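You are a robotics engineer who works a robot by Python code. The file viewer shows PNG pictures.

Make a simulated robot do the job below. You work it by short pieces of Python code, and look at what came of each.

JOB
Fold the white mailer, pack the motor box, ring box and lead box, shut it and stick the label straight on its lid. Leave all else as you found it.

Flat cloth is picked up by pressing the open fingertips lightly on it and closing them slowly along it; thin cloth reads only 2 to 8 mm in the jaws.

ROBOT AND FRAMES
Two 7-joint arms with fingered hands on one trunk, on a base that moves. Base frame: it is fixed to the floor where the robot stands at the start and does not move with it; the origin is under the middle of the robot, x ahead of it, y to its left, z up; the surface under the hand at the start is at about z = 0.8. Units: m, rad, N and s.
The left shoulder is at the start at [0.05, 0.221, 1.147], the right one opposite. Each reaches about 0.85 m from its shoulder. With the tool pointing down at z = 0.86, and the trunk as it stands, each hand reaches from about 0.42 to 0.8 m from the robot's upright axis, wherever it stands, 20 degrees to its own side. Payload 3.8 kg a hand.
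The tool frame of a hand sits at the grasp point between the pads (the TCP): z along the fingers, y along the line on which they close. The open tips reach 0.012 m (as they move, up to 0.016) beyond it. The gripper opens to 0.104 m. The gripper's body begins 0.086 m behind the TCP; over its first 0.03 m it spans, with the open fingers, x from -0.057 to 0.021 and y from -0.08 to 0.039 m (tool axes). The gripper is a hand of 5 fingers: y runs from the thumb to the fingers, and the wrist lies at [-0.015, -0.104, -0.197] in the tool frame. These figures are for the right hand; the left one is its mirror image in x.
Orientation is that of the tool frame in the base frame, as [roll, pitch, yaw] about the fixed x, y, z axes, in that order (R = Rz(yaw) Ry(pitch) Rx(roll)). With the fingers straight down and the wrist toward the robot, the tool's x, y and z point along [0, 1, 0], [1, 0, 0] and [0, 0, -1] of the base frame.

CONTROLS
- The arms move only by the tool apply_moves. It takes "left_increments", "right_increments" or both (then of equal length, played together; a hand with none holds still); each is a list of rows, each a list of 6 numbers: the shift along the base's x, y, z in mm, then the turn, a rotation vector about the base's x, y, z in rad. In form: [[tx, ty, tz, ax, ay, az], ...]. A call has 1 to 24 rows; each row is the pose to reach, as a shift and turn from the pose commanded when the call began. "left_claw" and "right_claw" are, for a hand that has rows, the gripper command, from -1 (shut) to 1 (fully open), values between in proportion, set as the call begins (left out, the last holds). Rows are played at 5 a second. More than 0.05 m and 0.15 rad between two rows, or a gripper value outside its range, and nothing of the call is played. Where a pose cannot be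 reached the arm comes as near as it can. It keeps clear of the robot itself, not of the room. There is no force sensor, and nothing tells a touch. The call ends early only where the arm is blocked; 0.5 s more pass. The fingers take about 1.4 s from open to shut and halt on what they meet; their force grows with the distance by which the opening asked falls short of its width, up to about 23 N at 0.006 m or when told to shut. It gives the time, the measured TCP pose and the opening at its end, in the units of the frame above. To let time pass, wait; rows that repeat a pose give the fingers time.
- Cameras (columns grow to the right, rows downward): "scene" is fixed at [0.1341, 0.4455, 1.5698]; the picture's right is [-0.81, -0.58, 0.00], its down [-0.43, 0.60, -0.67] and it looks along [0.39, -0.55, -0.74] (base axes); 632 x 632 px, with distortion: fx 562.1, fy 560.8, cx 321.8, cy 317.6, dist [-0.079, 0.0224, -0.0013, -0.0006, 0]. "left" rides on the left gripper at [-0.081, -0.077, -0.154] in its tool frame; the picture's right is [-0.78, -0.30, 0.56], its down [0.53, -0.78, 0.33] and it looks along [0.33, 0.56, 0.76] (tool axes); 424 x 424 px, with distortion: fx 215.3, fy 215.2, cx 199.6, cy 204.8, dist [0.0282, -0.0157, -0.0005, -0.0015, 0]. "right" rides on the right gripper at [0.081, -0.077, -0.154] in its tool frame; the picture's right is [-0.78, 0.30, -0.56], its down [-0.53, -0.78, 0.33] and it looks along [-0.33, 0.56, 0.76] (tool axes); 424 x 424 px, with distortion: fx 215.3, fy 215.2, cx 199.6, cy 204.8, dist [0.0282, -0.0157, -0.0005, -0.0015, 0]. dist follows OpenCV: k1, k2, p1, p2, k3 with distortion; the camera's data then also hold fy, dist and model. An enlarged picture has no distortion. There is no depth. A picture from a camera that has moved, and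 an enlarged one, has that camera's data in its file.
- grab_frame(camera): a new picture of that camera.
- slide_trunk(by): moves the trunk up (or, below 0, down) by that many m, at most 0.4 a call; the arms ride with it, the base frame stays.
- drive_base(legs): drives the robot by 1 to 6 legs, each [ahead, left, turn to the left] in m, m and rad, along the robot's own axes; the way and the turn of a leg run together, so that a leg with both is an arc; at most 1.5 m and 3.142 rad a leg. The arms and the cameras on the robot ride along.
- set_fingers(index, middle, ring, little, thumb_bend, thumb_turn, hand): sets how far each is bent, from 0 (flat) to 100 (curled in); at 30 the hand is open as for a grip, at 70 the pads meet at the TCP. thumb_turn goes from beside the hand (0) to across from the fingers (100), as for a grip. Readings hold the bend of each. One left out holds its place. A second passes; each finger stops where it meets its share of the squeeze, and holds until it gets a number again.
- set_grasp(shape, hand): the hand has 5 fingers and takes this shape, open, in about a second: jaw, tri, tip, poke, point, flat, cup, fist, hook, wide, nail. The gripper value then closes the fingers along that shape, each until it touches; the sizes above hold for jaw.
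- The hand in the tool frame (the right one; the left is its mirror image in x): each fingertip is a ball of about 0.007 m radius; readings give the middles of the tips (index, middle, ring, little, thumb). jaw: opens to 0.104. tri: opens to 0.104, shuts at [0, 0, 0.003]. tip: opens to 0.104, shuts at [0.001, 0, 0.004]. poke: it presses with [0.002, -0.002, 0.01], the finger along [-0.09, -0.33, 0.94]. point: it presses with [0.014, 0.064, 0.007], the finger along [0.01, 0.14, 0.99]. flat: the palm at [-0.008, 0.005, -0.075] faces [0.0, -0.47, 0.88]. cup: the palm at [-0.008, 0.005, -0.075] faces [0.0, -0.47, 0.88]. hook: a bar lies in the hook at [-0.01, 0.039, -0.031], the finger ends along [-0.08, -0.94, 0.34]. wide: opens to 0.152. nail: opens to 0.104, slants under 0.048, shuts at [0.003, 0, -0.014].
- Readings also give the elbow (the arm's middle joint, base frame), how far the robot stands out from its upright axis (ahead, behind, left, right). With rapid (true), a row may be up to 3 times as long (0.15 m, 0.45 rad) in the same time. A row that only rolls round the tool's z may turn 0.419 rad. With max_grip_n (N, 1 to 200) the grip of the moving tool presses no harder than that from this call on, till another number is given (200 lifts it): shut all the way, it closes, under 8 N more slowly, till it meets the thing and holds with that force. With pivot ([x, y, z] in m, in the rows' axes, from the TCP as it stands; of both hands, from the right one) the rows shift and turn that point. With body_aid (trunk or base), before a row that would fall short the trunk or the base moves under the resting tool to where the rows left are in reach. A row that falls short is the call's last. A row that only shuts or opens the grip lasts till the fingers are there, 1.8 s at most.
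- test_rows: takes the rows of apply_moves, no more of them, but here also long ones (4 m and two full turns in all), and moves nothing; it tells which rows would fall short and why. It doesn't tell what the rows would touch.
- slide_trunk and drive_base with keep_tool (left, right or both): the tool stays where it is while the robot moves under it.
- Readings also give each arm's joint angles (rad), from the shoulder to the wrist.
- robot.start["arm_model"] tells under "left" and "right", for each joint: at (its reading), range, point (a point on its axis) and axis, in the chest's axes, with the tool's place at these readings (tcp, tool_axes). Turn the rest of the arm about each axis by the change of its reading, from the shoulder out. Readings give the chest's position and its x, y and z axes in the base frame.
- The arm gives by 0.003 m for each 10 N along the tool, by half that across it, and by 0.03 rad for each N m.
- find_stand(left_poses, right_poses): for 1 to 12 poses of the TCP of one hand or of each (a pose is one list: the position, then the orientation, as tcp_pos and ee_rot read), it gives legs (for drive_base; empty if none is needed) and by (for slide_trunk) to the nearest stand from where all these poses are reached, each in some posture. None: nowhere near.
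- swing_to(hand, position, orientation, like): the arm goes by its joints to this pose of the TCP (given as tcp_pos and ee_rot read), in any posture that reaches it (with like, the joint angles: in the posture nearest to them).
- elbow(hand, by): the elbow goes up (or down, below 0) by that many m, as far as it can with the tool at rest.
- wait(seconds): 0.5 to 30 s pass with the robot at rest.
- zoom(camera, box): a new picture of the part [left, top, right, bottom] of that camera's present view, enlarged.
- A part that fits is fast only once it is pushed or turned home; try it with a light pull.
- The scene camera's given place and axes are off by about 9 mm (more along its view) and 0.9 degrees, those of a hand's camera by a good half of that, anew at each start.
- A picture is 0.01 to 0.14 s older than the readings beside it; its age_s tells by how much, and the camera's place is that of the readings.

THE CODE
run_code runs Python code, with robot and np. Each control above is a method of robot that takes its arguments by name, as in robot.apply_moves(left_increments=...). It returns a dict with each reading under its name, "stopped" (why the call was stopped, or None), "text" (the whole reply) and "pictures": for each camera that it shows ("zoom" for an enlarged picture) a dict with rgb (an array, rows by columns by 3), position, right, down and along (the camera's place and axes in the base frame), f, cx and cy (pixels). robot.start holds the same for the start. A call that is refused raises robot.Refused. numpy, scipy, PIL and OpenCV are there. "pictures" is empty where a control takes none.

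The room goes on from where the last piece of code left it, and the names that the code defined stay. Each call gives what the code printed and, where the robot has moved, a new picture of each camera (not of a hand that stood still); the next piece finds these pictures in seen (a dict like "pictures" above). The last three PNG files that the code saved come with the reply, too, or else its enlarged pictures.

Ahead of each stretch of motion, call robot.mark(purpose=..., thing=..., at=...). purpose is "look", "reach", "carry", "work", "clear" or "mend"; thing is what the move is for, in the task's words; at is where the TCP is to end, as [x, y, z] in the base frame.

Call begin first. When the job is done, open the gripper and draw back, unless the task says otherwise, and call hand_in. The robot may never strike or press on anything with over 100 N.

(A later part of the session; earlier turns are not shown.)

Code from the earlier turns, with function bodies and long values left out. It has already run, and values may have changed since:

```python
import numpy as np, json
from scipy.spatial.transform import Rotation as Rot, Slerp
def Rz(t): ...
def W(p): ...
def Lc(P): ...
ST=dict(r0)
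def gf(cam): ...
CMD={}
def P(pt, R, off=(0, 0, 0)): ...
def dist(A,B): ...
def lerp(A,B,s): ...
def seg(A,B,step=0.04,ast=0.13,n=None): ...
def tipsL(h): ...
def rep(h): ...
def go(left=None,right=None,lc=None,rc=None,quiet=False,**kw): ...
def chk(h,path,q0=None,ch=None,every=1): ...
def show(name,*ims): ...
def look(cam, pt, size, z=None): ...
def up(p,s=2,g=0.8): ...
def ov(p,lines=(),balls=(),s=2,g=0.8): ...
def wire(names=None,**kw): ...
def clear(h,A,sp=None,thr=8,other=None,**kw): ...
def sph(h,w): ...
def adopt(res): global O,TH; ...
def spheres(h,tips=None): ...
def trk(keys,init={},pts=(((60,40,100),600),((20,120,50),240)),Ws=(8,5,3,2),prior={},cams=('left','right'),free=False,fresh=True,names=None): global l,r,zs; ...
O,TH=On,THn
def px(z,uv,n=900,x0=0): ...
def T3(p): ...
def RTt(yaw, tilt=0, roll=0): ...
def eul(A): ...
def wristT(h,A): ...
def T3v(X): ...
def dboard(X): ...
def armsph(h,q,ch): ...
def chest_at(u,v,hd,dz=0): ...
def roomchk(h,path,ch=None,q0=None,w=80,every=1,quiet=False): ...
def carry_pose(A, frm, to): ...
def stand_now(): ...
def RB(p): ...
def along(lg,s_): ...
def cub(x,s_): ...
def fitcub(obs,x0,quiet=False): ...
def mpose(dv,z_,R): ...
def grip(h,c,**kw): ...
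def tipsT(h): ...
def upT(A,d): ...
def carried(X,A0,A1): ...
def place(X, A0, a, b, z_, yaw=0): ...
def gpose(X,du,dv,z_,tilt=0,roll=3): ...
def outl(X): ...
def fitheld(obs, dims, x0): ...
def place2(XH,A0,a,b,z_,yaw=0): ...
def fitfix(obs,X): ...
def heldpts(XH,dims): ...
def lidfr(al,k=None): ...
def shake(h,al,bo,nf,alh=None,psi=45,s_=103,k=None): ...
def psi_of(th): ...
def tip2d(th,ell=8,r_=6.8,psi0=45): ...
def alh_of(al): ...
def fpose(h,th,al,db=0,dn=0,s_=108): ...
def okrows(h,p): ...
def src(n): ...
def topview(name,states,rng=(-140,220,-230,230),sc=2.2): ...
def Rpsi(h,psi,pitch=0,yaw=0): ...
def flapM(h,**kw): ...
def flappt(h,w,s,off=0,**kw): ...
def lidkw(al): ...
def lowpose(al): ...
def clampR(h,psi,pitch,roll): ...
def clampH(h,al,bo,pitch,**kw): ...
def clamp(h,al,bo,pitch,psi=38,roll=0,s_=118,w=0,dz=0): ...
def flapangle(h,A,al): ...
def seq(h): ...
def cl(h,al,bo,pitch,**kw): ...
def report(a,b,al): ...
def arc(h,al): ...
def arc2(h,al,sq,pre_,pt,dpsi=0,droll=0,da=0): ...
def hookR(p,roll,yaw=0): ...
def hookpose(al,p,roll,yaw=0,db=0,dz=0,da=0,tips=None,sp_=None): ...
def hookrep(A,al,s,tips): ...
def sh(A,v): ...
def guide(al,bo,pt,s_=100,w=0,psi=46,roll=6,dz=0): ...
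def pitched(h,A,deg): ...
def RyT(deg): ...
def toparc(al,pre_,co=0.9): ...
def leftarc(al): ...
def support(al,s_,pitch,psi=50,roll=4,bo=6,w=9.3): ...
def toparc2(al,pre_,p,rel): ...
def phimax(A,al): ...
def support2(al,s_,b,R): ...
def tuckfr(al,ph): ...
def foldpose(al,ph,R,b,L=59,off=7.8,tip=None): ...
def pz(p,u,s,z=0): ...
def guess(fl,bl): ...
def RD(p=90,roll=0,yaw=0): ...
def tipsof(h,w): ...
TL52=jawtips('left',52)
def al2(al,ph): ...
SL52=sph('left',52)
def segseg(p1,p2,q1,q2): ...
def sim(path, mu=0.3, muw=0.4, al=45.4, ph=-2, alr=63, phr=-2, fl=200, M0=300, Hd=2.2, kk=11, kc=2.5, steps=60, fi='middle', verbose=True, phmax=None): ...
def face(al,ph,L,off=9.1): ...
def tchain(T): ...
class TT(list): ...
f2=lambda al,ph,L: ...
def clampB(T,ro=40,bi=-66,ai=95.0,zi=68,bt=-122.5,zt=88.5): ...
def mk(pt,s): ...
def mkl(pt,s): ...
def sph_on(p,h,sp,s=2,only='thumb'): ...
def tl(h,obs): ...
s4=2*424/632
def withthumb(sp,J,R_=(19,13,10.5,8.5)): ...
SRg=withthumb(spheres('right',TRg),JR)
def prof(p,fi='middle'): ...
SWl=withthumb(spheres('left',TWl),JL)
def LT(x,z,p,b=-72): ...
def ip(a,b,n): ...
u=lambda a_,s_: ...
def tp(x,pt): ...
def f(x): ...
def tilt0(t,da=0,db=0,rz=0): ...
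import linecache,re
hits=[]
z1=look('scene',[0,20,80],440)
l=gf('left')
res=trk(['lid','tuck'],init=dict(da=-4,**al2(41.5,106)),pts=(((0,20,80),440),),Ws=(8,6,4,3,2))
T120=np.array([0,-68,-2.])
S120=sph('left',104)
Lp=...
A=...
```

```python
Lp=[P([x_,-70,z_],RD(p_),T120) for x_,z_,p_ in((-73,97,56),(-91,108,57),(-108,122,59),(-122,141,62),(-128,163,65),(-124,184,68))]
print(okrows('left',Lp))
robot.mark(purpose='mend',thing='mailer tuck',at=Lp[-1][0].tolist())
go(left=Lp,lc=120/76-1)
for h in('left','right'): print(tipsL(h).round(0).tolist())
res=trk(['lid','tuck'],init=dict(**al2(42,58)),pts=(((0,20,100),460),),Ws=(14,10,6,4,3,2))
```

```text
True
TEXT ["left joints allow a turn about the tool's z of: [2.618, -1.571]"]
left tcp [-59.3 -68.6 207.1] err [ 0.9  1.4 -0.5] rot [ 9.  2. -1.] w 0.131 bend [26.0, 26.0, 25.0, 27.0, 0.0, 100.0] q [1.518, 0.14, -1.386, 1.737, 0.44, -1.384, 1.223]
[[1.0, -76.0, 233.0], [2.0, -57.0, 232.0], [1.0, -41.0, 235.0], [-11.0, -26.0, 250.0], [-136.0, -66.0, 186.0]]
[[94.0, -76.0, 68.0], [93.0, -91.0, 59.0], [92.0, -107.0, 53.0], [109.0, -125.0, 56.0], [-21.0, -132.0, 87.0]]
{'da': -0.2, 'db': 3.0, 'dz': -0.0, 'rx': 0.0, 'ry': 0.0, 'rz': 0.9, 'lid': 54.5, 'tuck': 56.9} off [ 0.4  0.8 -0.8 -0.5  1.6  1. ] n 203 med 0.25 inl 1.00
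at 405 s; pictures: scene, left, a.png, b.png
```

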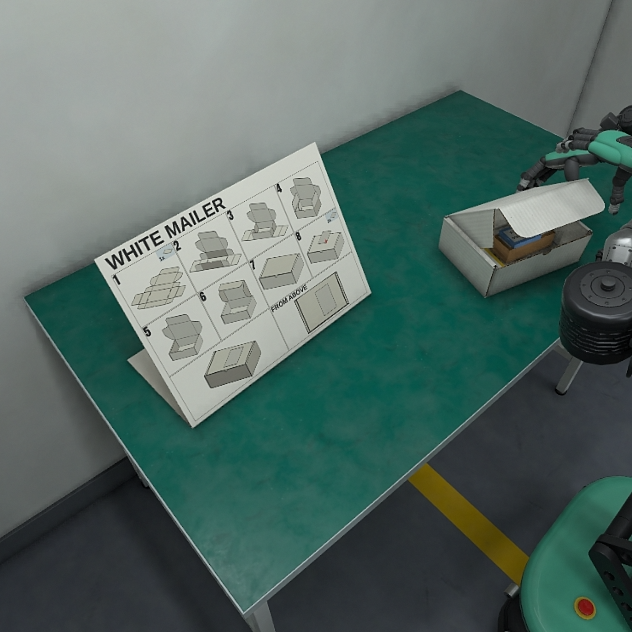

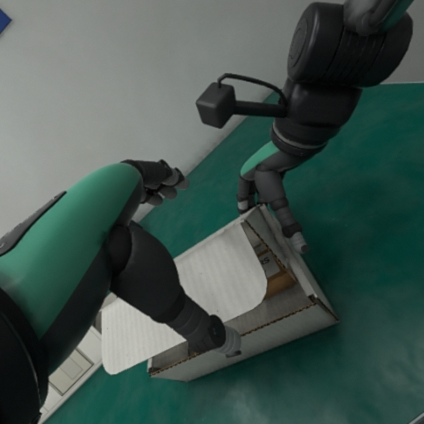

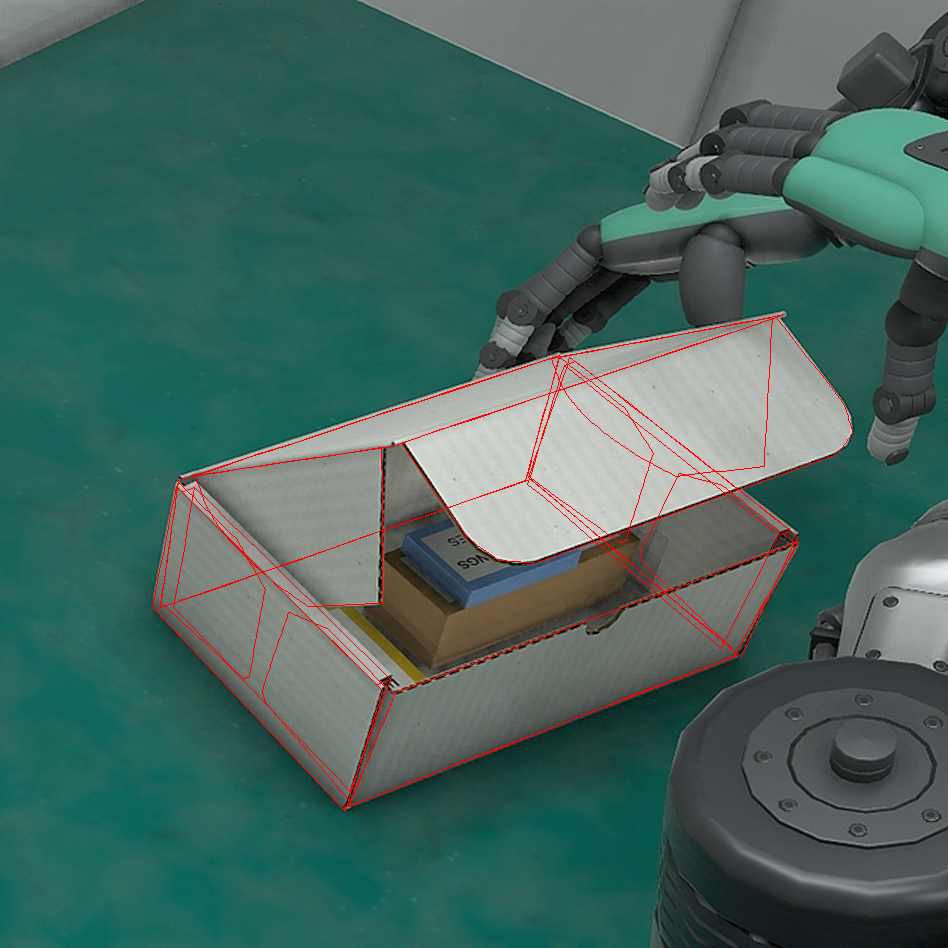

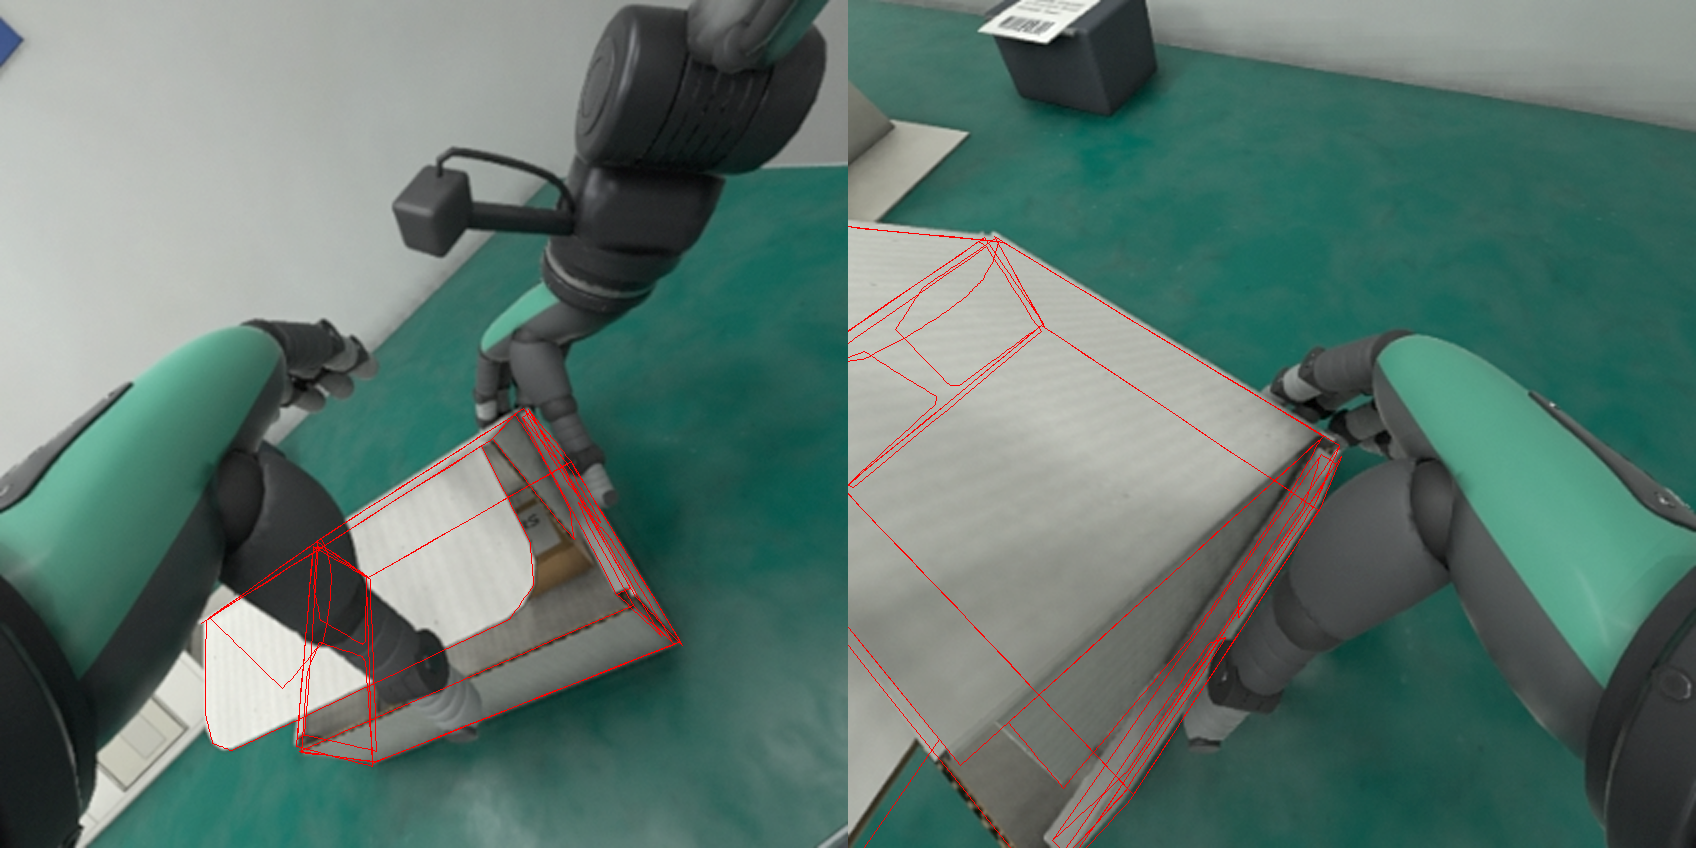

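```python
adopt({k:res[k] for k in('da','db','rz','lid','tuck')})
S1=P([-91,-76,186],RD(76),TL52[4]);print(Lc(S1[0]).round(0),Lc(CMD['left'][0]).round(0),clear('left',S1,sp=SL52,thr=15,other=(CMD['right'],SRg)))
Lp=seg(CMD['left'],S1,n=5)
robot.mark(purpose='reach',thing='mailer tuck',at=S1[0].tolist())
go(left=Lp,lc=52/76-1)
print(np.round(np.array(ST['left_fingertips'])*1000,1).tolist(),tipsL('left').round(0).tolist())
l=gf('left');zC=look('left',[-75,-76,185],130);zA=look('scene',[-65,-60,190],200)
show('a',up(zC,2,0.7),up(zA,s4,0.7)[:848,:848])
```

```text
O [ 0.342 -0.48   0.799] TH -26.99 edge a -198.8
[-59. -76. 200.] [-61. -72. 208.] ['tuck:thumbT 14']
TEXT ["left joints allow a turn about the tool's z of: [2.269, -1.222]"]
left tcp [-58.5 -74.2 199.4] err [ 0.9  1.8 -0.5] rot [ 3. -2. -5.] w 0.0559 bend [50.0, 50.0, 50.0, 49.0, 47.0, 100.0] q [1.546, 0.082, -1.358, 1.621, 0.593, -1.412, 1.159]
[[-6.0, 34.2, 3.9], [11.3, 33.1, 3.6], [28.0, 33.8, 0.2], [42.6, 37.2, -11.4], [-0.4, -36.5, 3.3]] [[-24.0, -80.0, 204.0], [-25.0, -63.0, 204.0], [-26.0, -46.0, 208.0], [-25.0, -32.0, 220.0], [-93.0, -74.0, 187.0]]
at 406 s; pictures: scene, left, a.png
```

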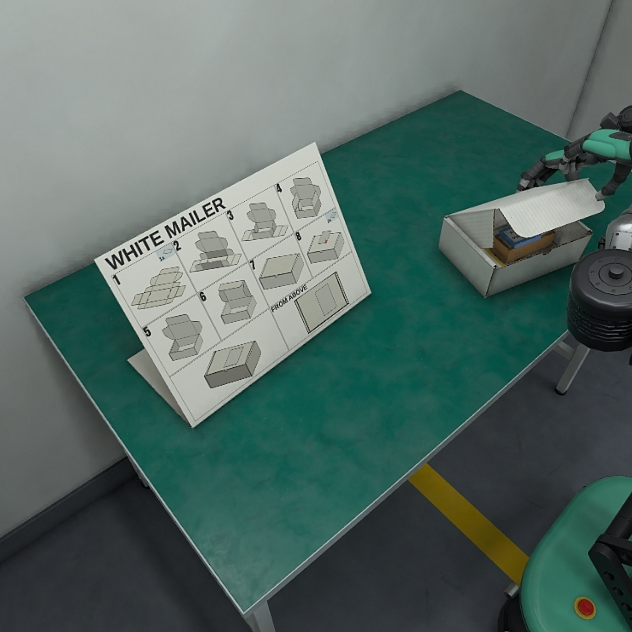

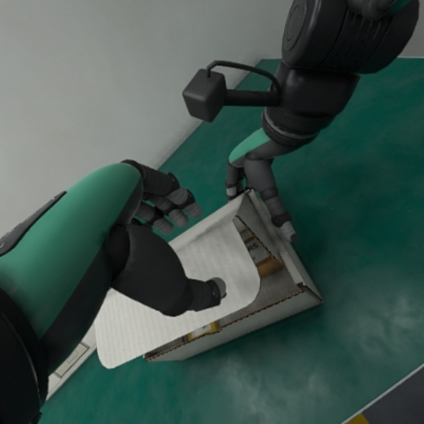

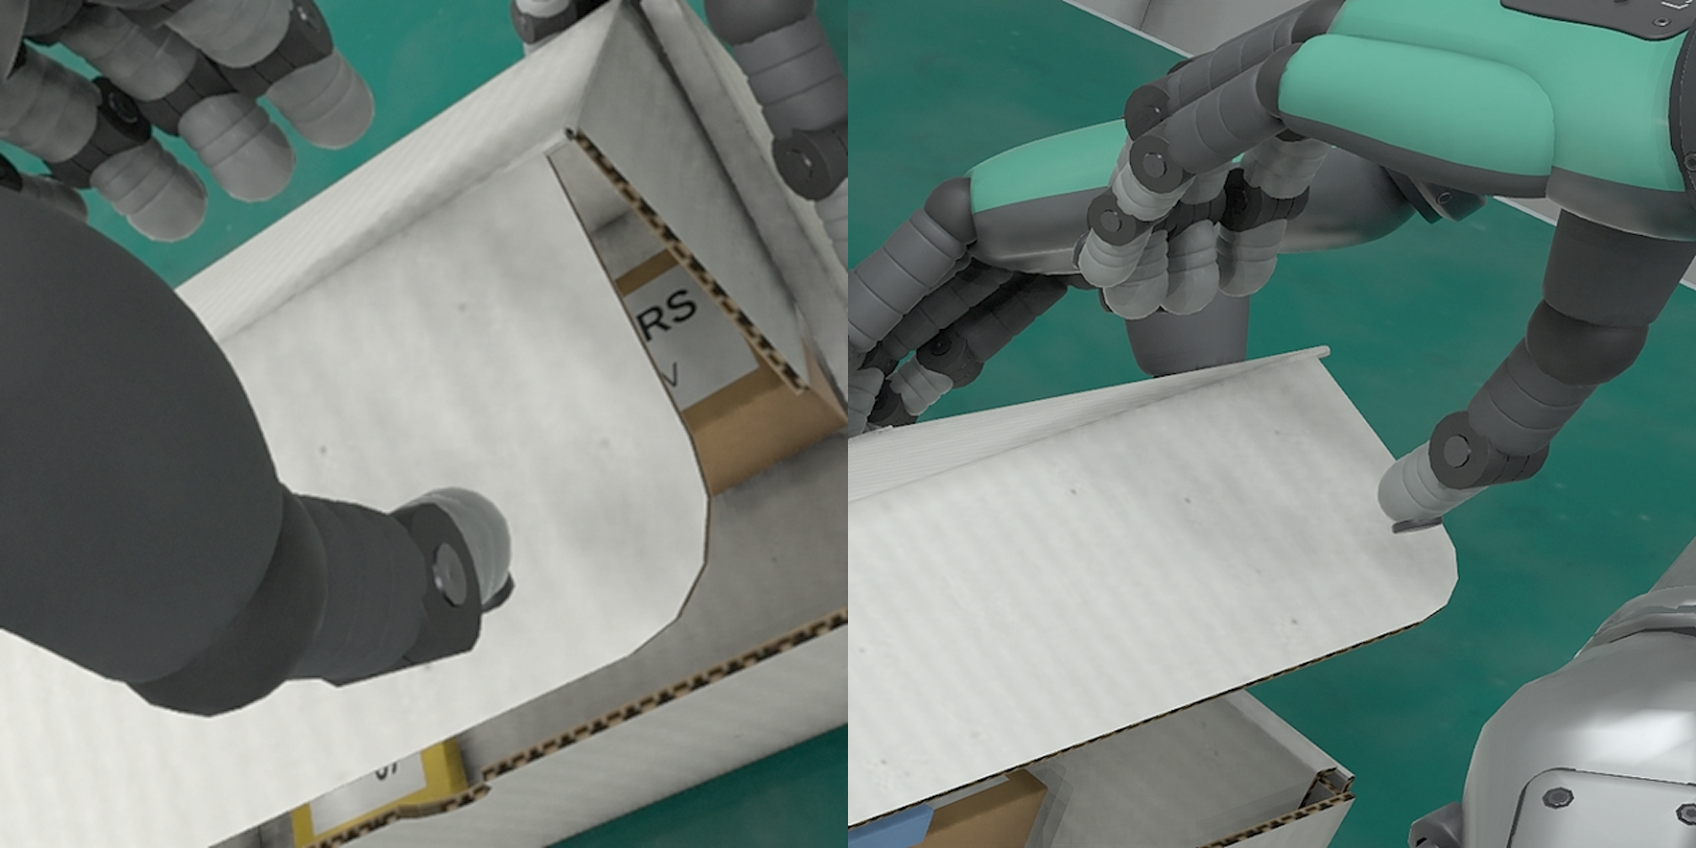

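```python
TE=np.array([[-6,32.5,4],[11.3,32,3.7],[28,32.5,0.3],[42.6,35,-11],[0,-34.5,3.5]]);SE=spheres('left',TE)
from scipy.optimize import brentq
def entry(al,ph,L,gap,off=10.5,b=-76):
    C,d,n=tuckfr(al,ph);X=C+L*d+off*n;H,dl,nl=lidfr(al)
    def g(p):
        A=P([X[0],b,X[2]],RD(p),TE[4]);t=Lc(TE[1]/1000@A[1].T+A[0]);return -(t-H)@nl-8.8-gap
    p=brentq(g,10,110);A=P([X[0],b,X[2]],RD(p),TE[4]);t=Lc(TE[1]/1000@A[1].T+A[0])
    return A,(round(X[0],1),round(X[2],1),round(p,1),'s',round((t-H)@dl),'edge',(C+73*d)[[0,2]].round(0).tolist())
st=[(39.8,57,54,12),(39.5,66,54,9),(38.5,76,53,6),(37,86,53,3),(35,94,52,1),(32.5,99,52,0),(29.5,100,52,0),(26.5,100,52,-0.5),(23.5,99,52,-1)]
EP=[]
for s_ in st:
    A,info=entry(*s_);EP.append(A);print(s_,info,clear('left',A,sp=SE,thr=7,other=(CMD['right'],SRg),**al2(s_[0],s_[1])))
print(okrows('left',EP),[round(dist(a_,b_)[1],2) for a_,b_ in zip([CMD['left']]+EP,EP)]);q=chk('left',EP,every=4)
```

```text
Traceback (most recent call last):
  File "code284", line 13, in <module>
    A,info=entry(*s_);EP.append(A);print(s_,info,clear('left',A,sp=SE,thr=7,other=(CMD['right'],SRg),**al2(s_[0],s_[1])))
           ~~~~~^^^^^
  File "code284", line 8, in entry
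    p=brentq(g,10,110);A=P([X[0],b,X[2]],RD(p),TE[4]);t=Lc(TE[1]/1000@A[1].T+A[0])
ValueError: f(a) and f(b) must have different signs
at 406 s; pictures: none, as the robot has not moved
```

```python
def entry(al,ph,L,gap,off=10.5,b=-76,p=None):
    C,d,n=tuckfr(al,ph);X=C+L*d+off*n;H,dl,nl=lidfr(al)
    def g(p):
        A=P([X[0],b,X[2]],RD(p),TE[4]);t=Lc(TE[1]/1000@A[1].T+A[0]);return -(t-H)@nl-8.8-gap
    if p is None: p=brentq(g,al,120)
    A=P([X[0],b,X[2]],RD(p),TE[4]);t=Lc(TE[1]/1000@A[1].T+A[0])
    return A,(round(X[0],1),round(X[2],1),round(p,1),'gap %.1f'%(g(p)+gap),'s',round((t-H)@dl),'edge',(C+73*d)[[0,2]].round(0).tolist())
st=[(39.8,57,52,5),(39.5,66,52,3),(38.5,76,51,2),(37,86,50,1),(35,94,50,0.5),(32.5,99,50,0),(29.5,100,50,0),(26.5,100,50,-0.5),(23.5,99,50,-1)]
EP=[]
for s_ in st:
    A,info=entry(*s_);EP.append(A);print(s_,info,clear('left',A,sp=SE,thr=7,other=(CMD['right'],SRg),**al2(s_[0],s_[1])))
print(okrows('left',EP),[round(dist(a_,b_)[1],2) for a_,b_ in zip([CMD['left']]+EP,EP)]);q=chk('left',EP,every=4)
```

```text
(39.8, 57, 52, 5) (np.float64(-87.6), np.float64(172.6), 78.6, 'gap 5.0', 's', 150, 'edge', [-105.0, 156.0]) ['lid:middleT 5', 'tuck:thumbT 1']
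(39.5, 66, 52, 3) (np.float64(-86.5), np.float64(163.5), 73.5, 'gap 3.0', 's', 148, 'edge', [-101.0, 145.0]) ['lid:middleT 3', 'tuck:thumbT 1']
(38.5, 76, 51, 2) (np.float64(-83.8), np.float64(152.5), 68.1, 'gap 2.0', 's', 145, 'edge', [-95.0, 131.0]) ['lid:middleT 2', 'tuck:thumbT 1']
(37, 86, 50, 1) (np.float64(-80.2), np.float64(141.2), 64.4, 'gap 1.0', 's', 138, 'edge', [-87.0, 117.0]) ['lid:middleT 1', 'tuck:thumbT 1']
(35, 94, 50, 0.5) (np.float64(-77.4), np.float64(130.2), 60.6, 'gap 0.5', 's', 133, 'edge', [-80.0, 105.0]) ['lid:middleT 0', 'tuck:thumbT 1']
(32.5, 99, 50, 0) (np.float64(-76.0), np.float64(120.3), 58.2, 'gap 0.0', 's', 129, 'edge', [-76.0, 95.0]) ['lid:middleT -0', 'tuck:thumbT 1']
(29.5, 100, 50, 0) (np.float64(-77.2), np.float64(111.4), 55.1, 'gap -0.0', 's', 128, 'edge', [-75.0, 86.0]) ['lid:middleT -0', 'tuck:thumbT 1']
(26.5, 100, 50, -0.5) (np.float64(-78.7), np.float64(102.9), 53.1, 'gap -0.5', 's', 127, 'edge', [-75.0, 78.0]) ['lid:middleT -1', 'tuck:thumbT 1']
(23.5, 99, 50, -1) (np.float64(-80.5), np.float64(94.8), 51.1, 'gap -1.0', 's', 127, 'edge', [-76.0, 70.0]) ['f:thumbT 7', 'lid:middleT -1', 'tuck:thumbT 1']
True [0.05, 0.09, 0.09, 0.06, 0.07, 0.04, 0.05, 0.04, 0.03]
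0 [ 1.53  0.06 -1.36  1.57  0.62 -1.39  1.14] e0.0 elb [-355.  222.  299.] wr [-196.  -61.  356.]
4 [ 1.43  0.14 -1.53  1.71  0.16 -1.29  1.4 ] e0.0 elb [-369.  241.  266.] wr [-237.  -61.  271.]
8 [ 1.35  0.16 -1.64  1.74 -0.14 -1.28  1.57] e0.0 elb [-380.  244.  240.] wr [-261.  -61.  207.]
at 406 s; pictures: none, as the robot has not moved
```

```python
st=[(39.8,57,55,4),(39.5,66,54,3),(38.5,76,53,2),(37,86,52,1),(35,94,51,0.5),(32.5,99,50.5,0)]
EP=[sh(entry(*s_)[0],[c_,0,0]) for s_,c_ in zip(st,(0,0.5,2,3.5,4.5,5))]
EP=[lerp(CMD['left'],EP[0],0.6)]+EP
print(okrows('left',EP),[round(dist(a_,b_)[1],2) for a_,b_ in zip([CMD['left']]+EP,EP)])
robot.mark(purpose='work',thing='mailer tuck',at=EP[-1][0].tolist())
go(left=EP)
for h in('left','right'): print(tipsL(h).round(0).tolist())
rep('right')
res=trk(['lid','tuck'],init=dict(da=2,**al2(32.5,99)),pts=(((0,20,80),440),),Ws=(14,10,6,4,3,2))
zC=look('left',[-75,-85,95],130);zA=look('scene',[-75,70,95],180);show('c',ov(zC,wire(**res)),ov(zA,wire(**res),s=s4)[:848,:848])
```

```text
True [0.01, 0.0, 0.1, 0.11, 0.07, 0.03, 0.02]
TEXT ["left joints allow a turn about the tool's z of: [1.222, -1.571]"]
left tcp [-44.6 -75.8 140.8] err [-0.5  0.2 -0.7] rot [ 0.  5. -4.] w 0.0532 bend [50.0, 50.0, 50.0, 50.0, 49.0, 100.0] q [1.401, 0.145, -1.564, 1.707, 0.07, -1.26, 1.445]
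[[-14.0, -82.0, 154.0], [-15.0, -65.0, 156.0], [-16.0, -48.0, 159.0], [-21.0, -34.0, 170.0], [-73.0, -75.0, 119.0]]
[[93.0, -80.0, 69.0], [93.0, -94.0, 59.0], [91.0, -112.0, 54.0], [108.0, -130.0, 57.0], [-23.0, -134.0, 87.0]]
right tcp [  46.3 -103.4   74.6] err [ 1.7 -1.1  0. ] rot [-6. -6. -3.] w 0.115 bend [35.0, 39.0, 44.0, 36.0, 1.0, 98.0] q [-0.969, 2.45, 0.438, 1.396, 0.084, 0.367, 2.759]
{'da': 0.9, 'db': -0.6, 'dz': 0.0, 'rx': 0.0, 'ry': -0.0, 'rz': 0.3, 'lid': 63.2, 'tuck': 99.7} off [-1.3  2.7  0.6  0.4  1.6  0.5] n 209 med 0.18 inl 1.00
at 408 s; pictures: scene, left, a.png, b.png, c.png
```

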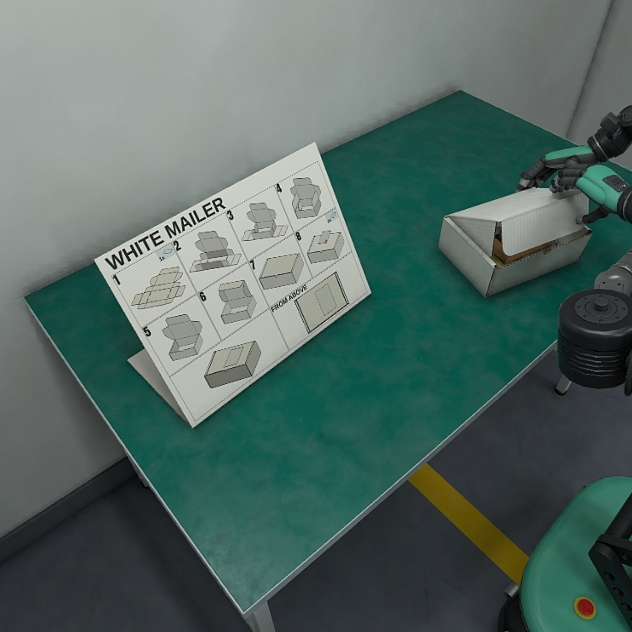

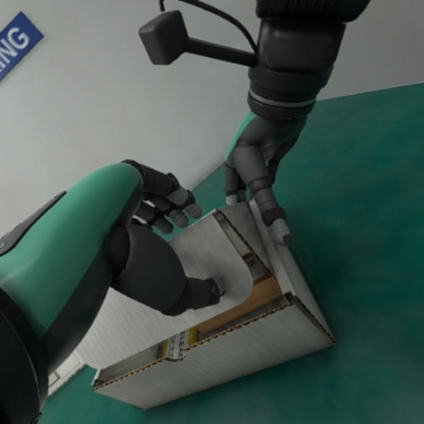

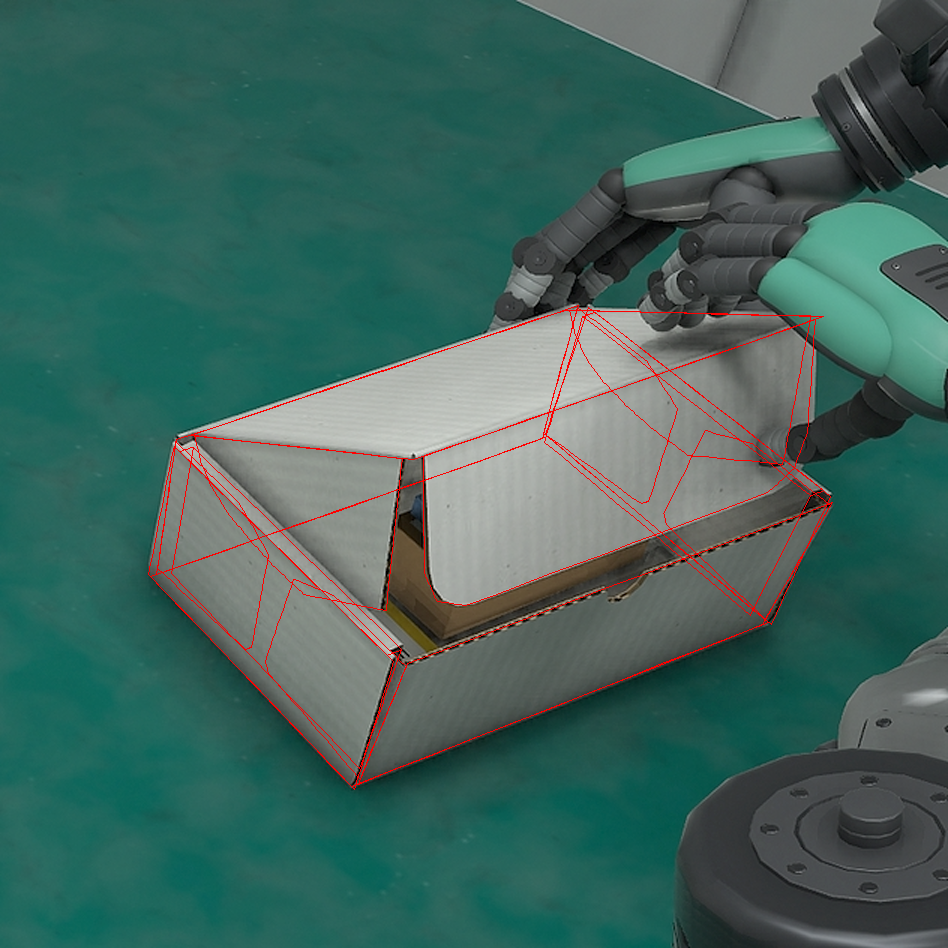

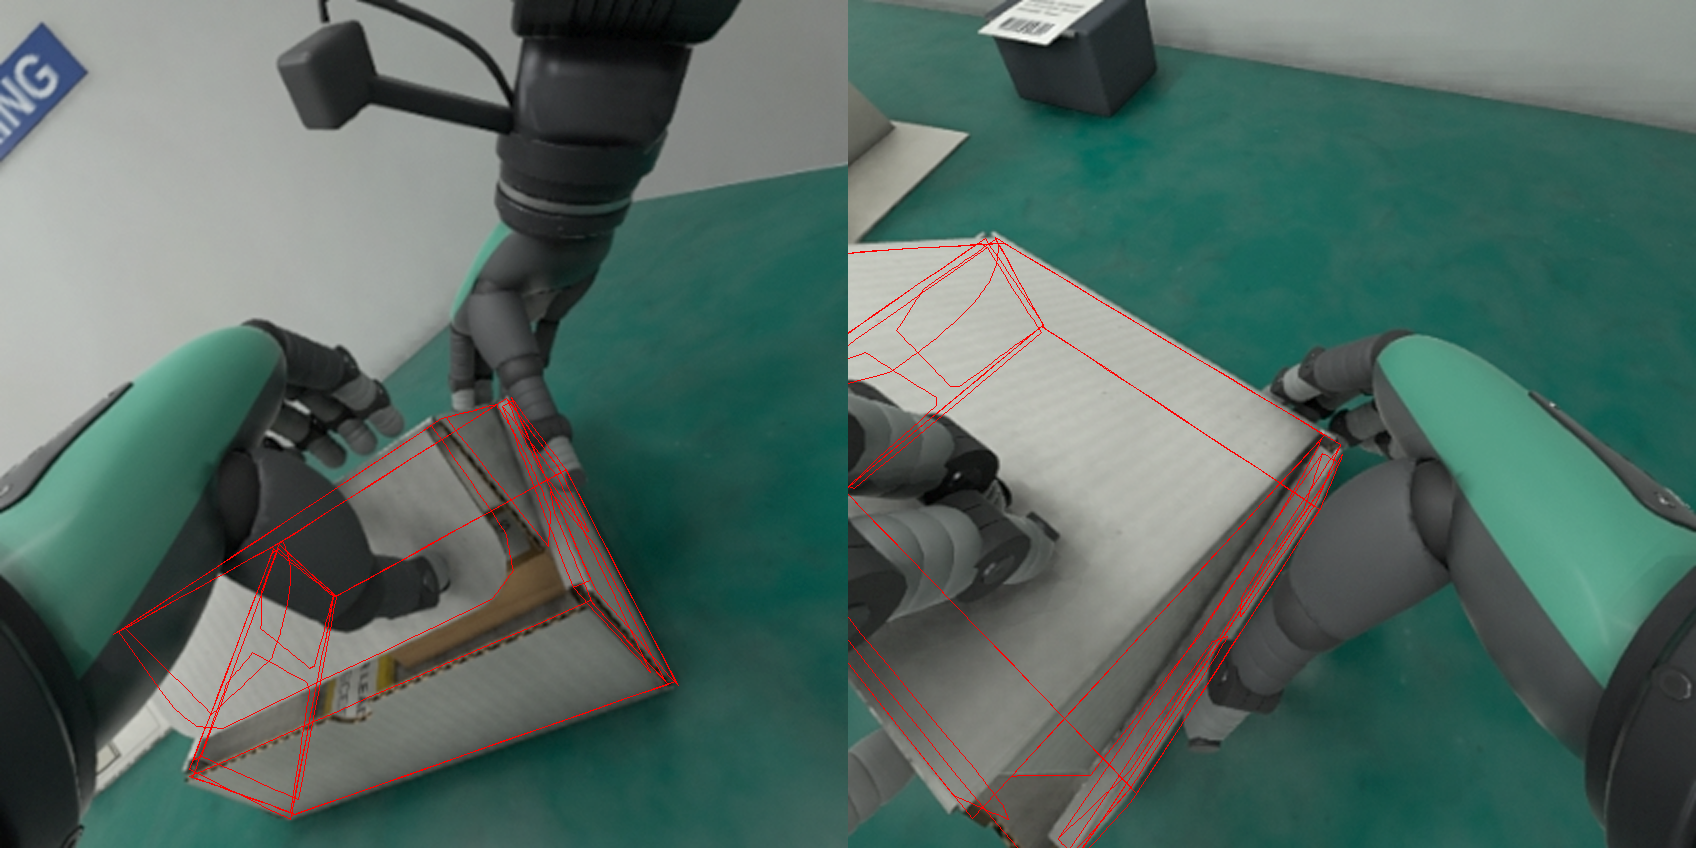

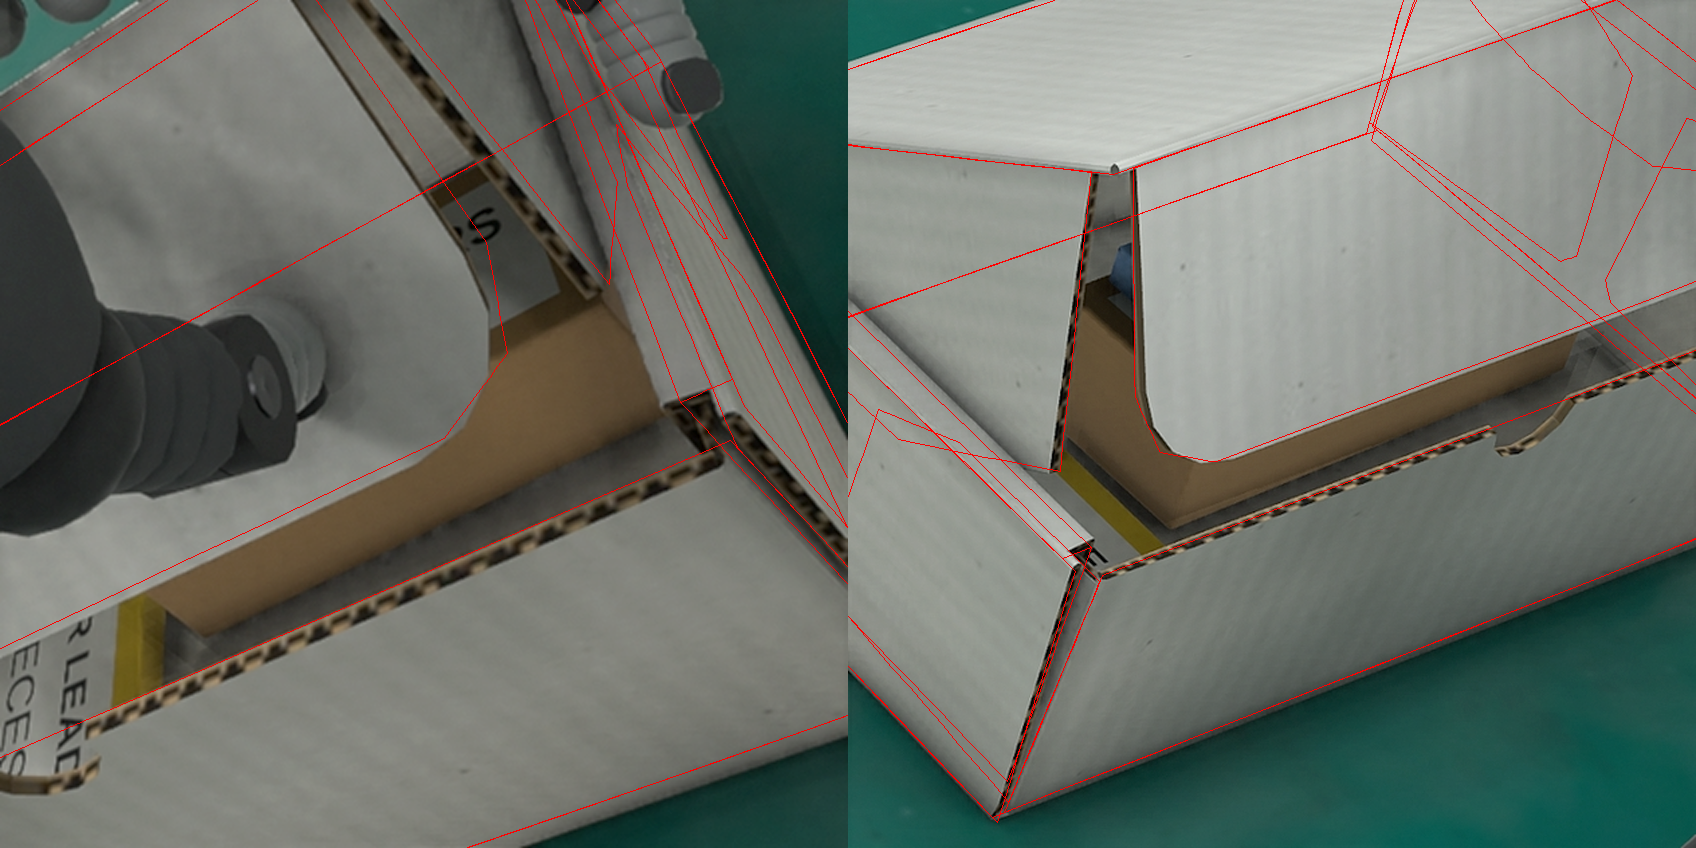

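```python
adopt({k:res[k] for k in('da','db','rz','lid','tuck')})
def about_hinge(A,deg):
    H=W(lidfr(0)[0]);ax=Rz(TH)@np.array([0,-1.,0]);Q=Rot.from_rotvec(ax*np.radians(deg)).as_matrix();return (H+Q@(A[0]-H),Q@A[1])
Lp=[about_hinge(CMD['left'],d_) for d_ in(3,6,9)]
for A in Lp: print(Lc(TE/1000@A[1].T+A[0]).round(0)[[1,4]].tolist(),[c for c in clear('left',A,sp=SE,thr=12) if c[:2]=='f:'])
robot.mark(purpose='work',thing='mailer tuck',at=Lp[-1][0].tolist())
go(left=Lp)
for h in('left','right'): print(tipsL(h).round(0).tolist())
res=trk(['lid','tuck'],init=dict(**al2(22,99)),pts=(((0,20,80),440),),Ws=(10,6,4,3,2))
zC=look('left',[-75,-85,85],130);zA=look('scene',[-75,70,85],180);show('c',up(zC,2,0.7),up(zA,s4,0.7)[:848,:848])
```

```text
O [ 0.342 -0.481  0.799] TH -26.69 edge a -199.6
[[-20.0, -64.0, 150.0], [-74.0, -75.0, 112.0]] []
[[-24.0, -64.0, 145.0], [-76.0, -75.0, 103.0]] []
[[-27.0, -64.0, 139.0], [-77.0, -75.0, 95.0]] ['f:thumbT 8']
TEXT ["left joints allow a turn about the tool's z of: [2.618, -1.396]"]
left tcp [-54.5 -73.6 120.7] err [-0.9  1.6  0.2] rot [1. 1. 0.] w 0.0512 bend [50.0, 50.0, 50.0, 50.0, 51.0, 100.0] q [1.342, 0.164, -1.667, 1.73, -0.208, -1.271, 1.604]
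[[-27.0, -80.0, 139.0], [-27.0, -62.0, 140.0], [-29.0, -46.0, 143.0], [-36.0, -32.0, 153.0], [-78.0, -73.0, 97.0]]
[[91.0, -80.0, 69.0], [92.0, -94.0, 59.0], [90.0, -112.0, 54.0], [106.0, -130.0, 57.0], [-25.0, -134.0, 87.0]]
{'da': 0.3, 'db': -0.2, 'dz': 0.0, 'rx': 0.0, 'ry': 0.0, 'rz': -0.1, 'lid': 71.5, 'tuck': 101.6} off [-1.5  1.6 -1.2  1.1  1.9  0.3] n 128 med 0.19 inl 1.00
at 409 s; pictures: scene, left, a.png, b.png, c.png
```

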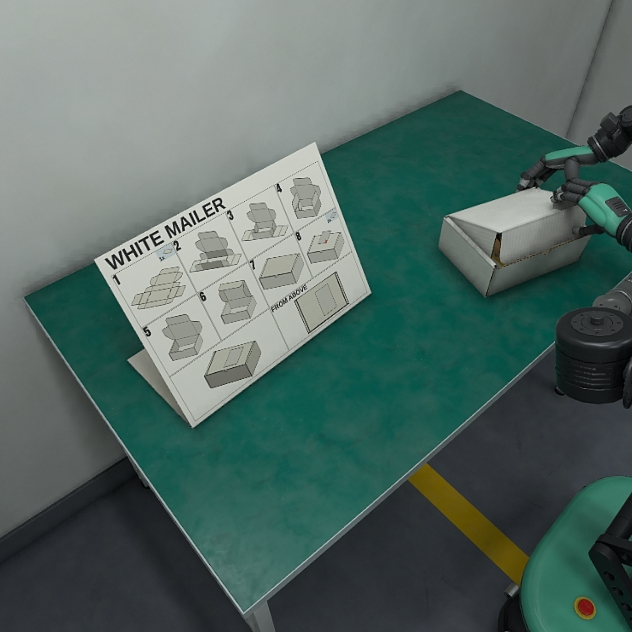

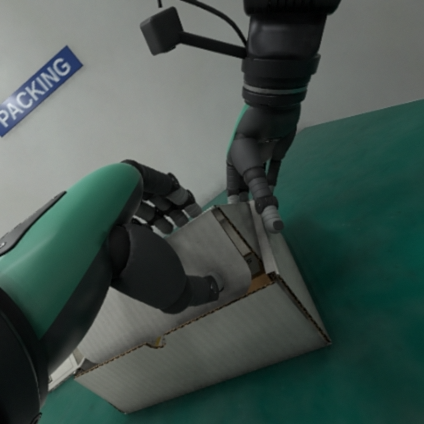

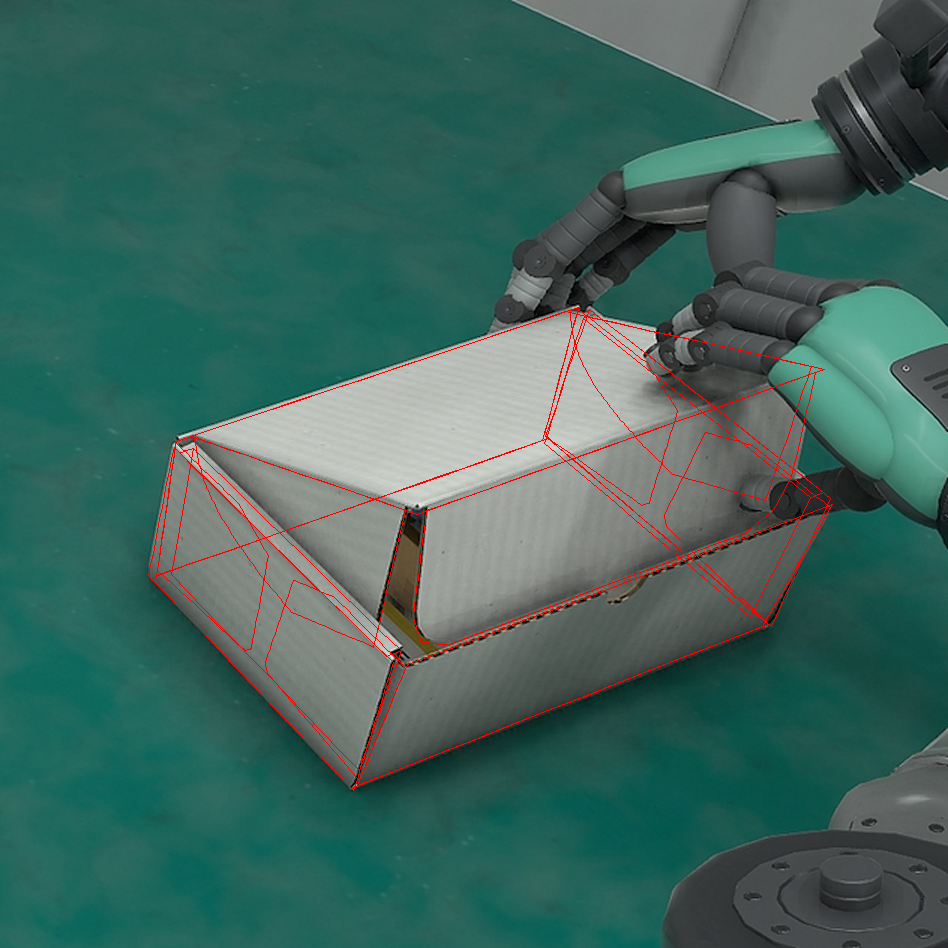

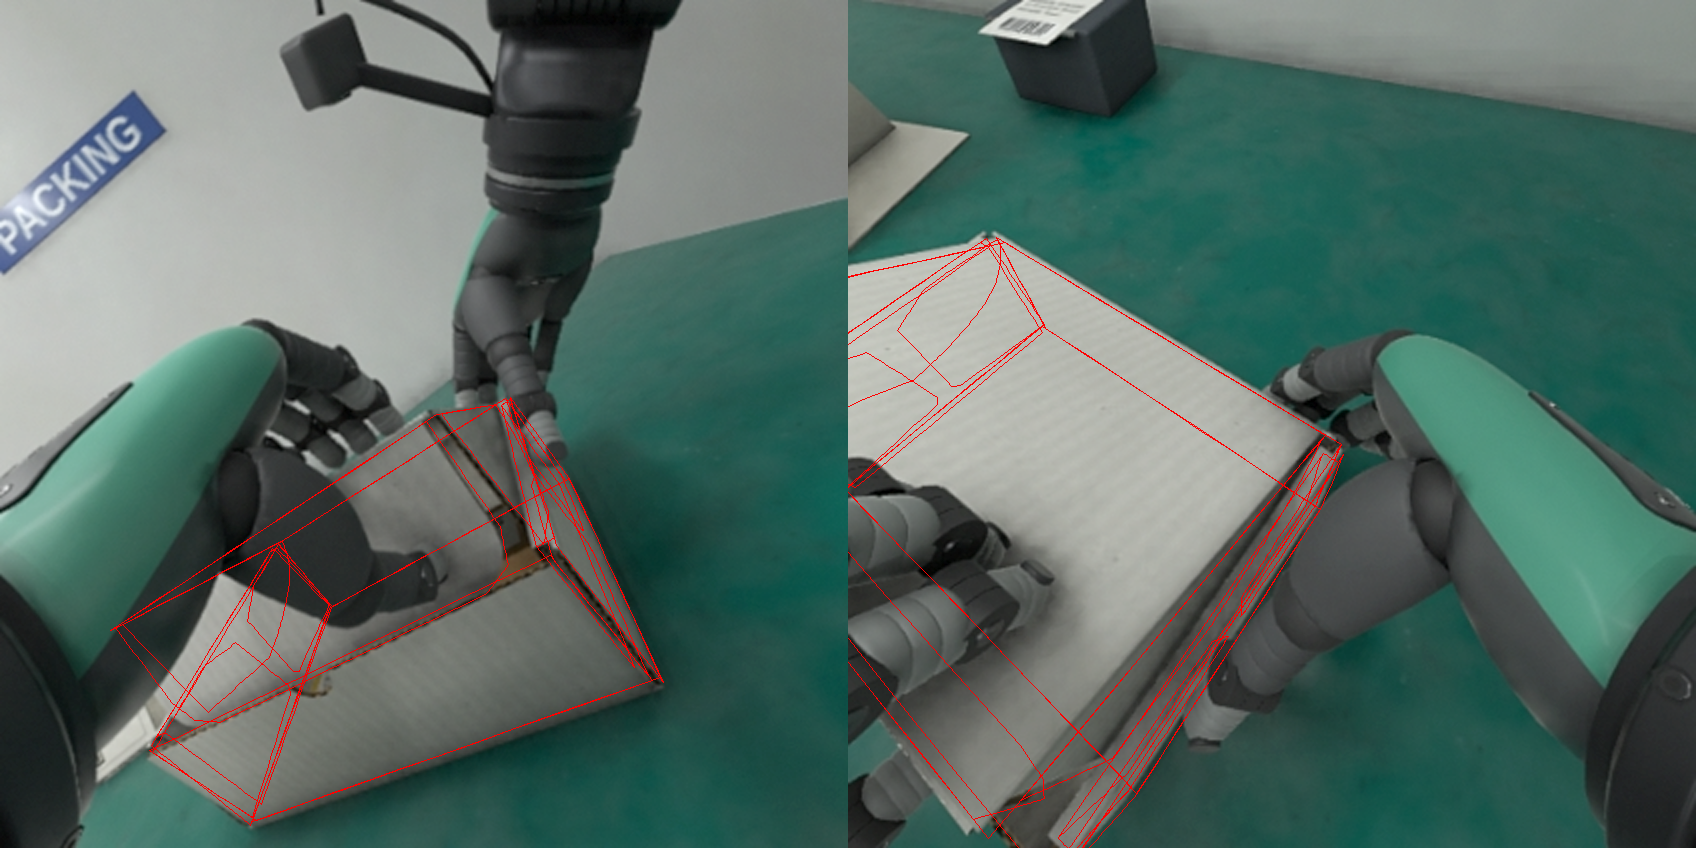

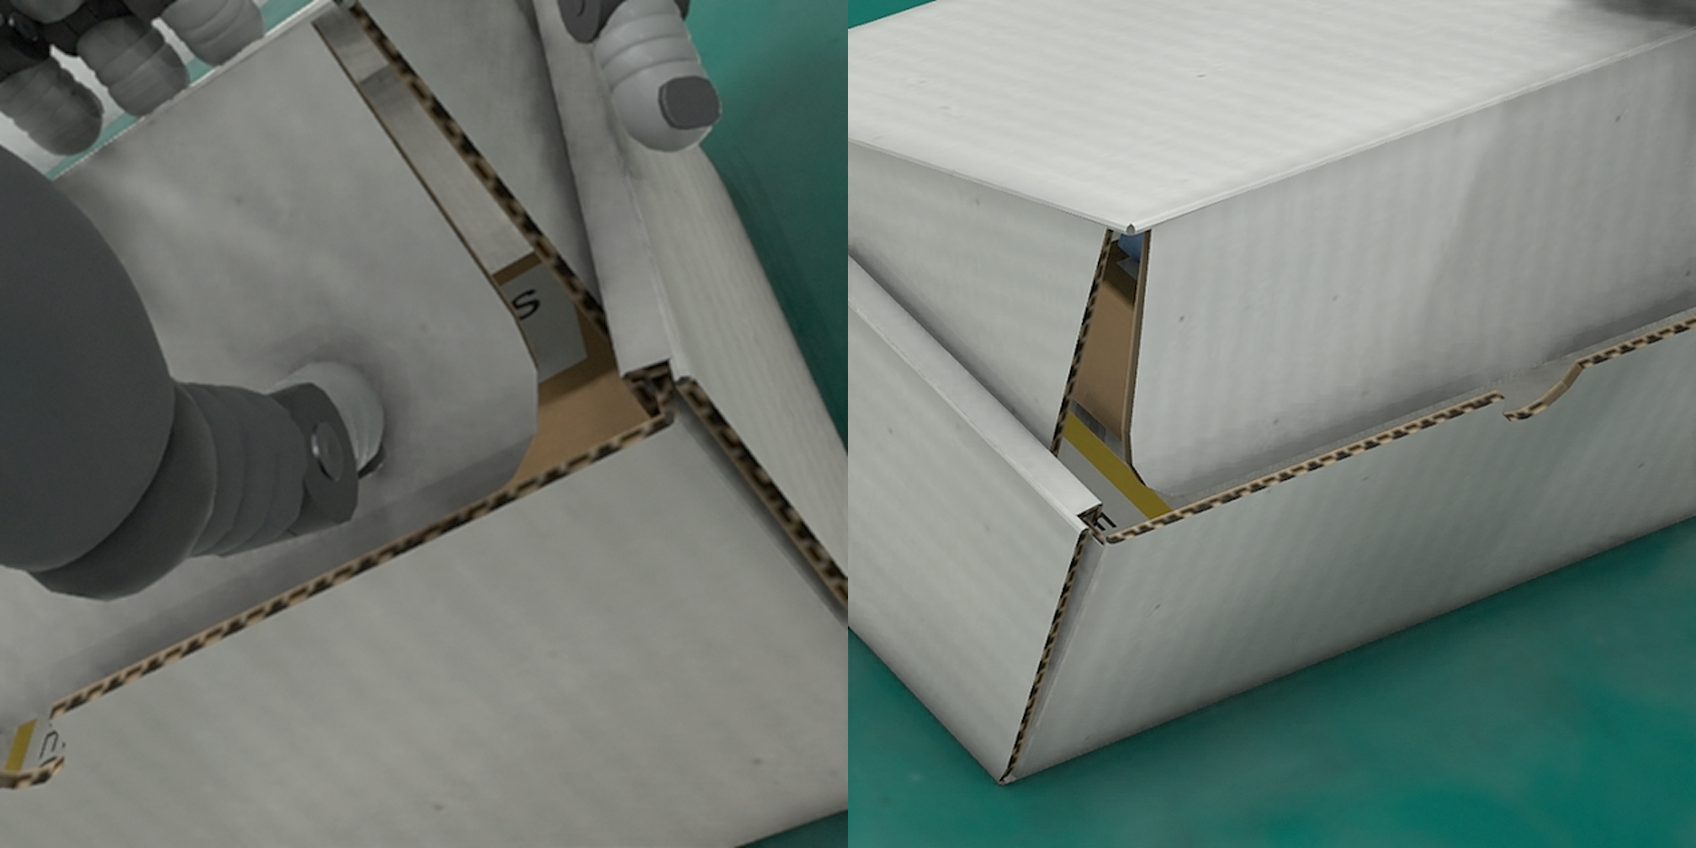

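```python
def lidpress(al,p,s=129,b=-63,off=9.0):
    H,d,n=lidfr(al);X=H+s*d-off*n;return P([X[0],b,X[2]],RD(p),TE[1])
st=[(21,56),(18,63),(14,69),(10,73),(6,75),(2.5,76),(0,76),(-1.2,76)]
Lp=[lidpress(*s_,s=128-i*0.6) for i,s_ in enumerate(st)]
for A,s_ in zip(Lp,st): print(Lc(TE/1000@A[1].T+A[0]).round(0)[[1,4]].tolist(),clear('left',A,sp=SE,thr=9,other=(CMD['right'],SRg),**al2(s_[0],84+s_[0]*0.3)))
print(okrows('left',Lp))
robot.mark(purpose='work',thing='mailer lid',at=Lp[-1][0].tolist())
go(left=Lp)
for h in('left','right'): print(tipsL(h).round(0).tolist())
res=trk(['lid','tuck','f','k'],init=dict(**al2(0,85)),pts=(((0,20,60),400),),Ws=(10,6,4,3,2))
zC=look('left',[-75,-95,75],130);zA=look('scene',[-75,70,75],180);show('c',up(zC,2,0.7),up(zA,s4,0.7)[:848,:848])
```

```text
[[-32.0, -63.0, 133.0], [-87.0, -74.0, 96.0]] ['f:thumbT 8', 'lid:middleT -0', 'tuck:thumbT 2']
[[-34.0, -63.0, 127.0], [-93.0, -74.0, 97.0]] ['lid:middleT -0']
[[-37.0, -63.0, 118.0], [-99.0, -74.0, 94.0]] ['lid:middleT -0']
[[-38.0, -63.0, 110.0], [-102.0, -74.0, 90.0]] ['lid:indexT -0']
[[-40.0, -63.0, 101.0], [-104.0, -74.0, 84.0]] ['lid:indexT -0']
[[-40.0, -63.0, 93.0], [-105.0, -74.0, 77.0]] ['lid:indexT -0']
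[[-40.0, -63.0, 88.0], [-105.0, -74.0, 72.0]] ['lid:indexT -0']
[[-40.0, -63.0, 85.0], [-104.0, -74.0, 69.0]] ['lid:indexT -0']
True
TEXT ["left joints allow a turn about the tool's z of: [2.269, -1.396]"]
left tcp [-71.3 -74.4  82. ] err [ 0.3 -0.1  1. ] rot [-2. -4. -2.] w 0.052 bend [50.0, 50.0, 50.0, 50.0, 50.0, 100.0] q [1.365, 0.117, -1.52, 1.625, 0.377, -1.286, 1.299]
[[-38.0, -81.0, 86.0], [-38.0, -65.0, 86.0], [-38.0, -46.0, 90.0], [-40.0, -32.0, 102.0], [-103.0, -74.0, 71.0]]
[[91.0, -80.0, 68.0], [89.0, -95.0, 59.0], [89.0, -112.0, 54.0], [106.0, -130.0, 56.0], [-25.0, -134.0, 87.0]]
{'da': -1.8, 'db': 1.1, 'dz': 0.0, 'rx': 0.0, 'ry': 0.0, 'rz': -0.7, 'lid': 101.5, 'tuck': 85.0, 'f': 86.2, 'k': 82.3} off [-1.7  2.2 -0.7 -0.2  1.7  2.2] n 95 med 0.24 inl 1.00
at 411 s; pictures: scene, left, a.png, b.png, c.png
```

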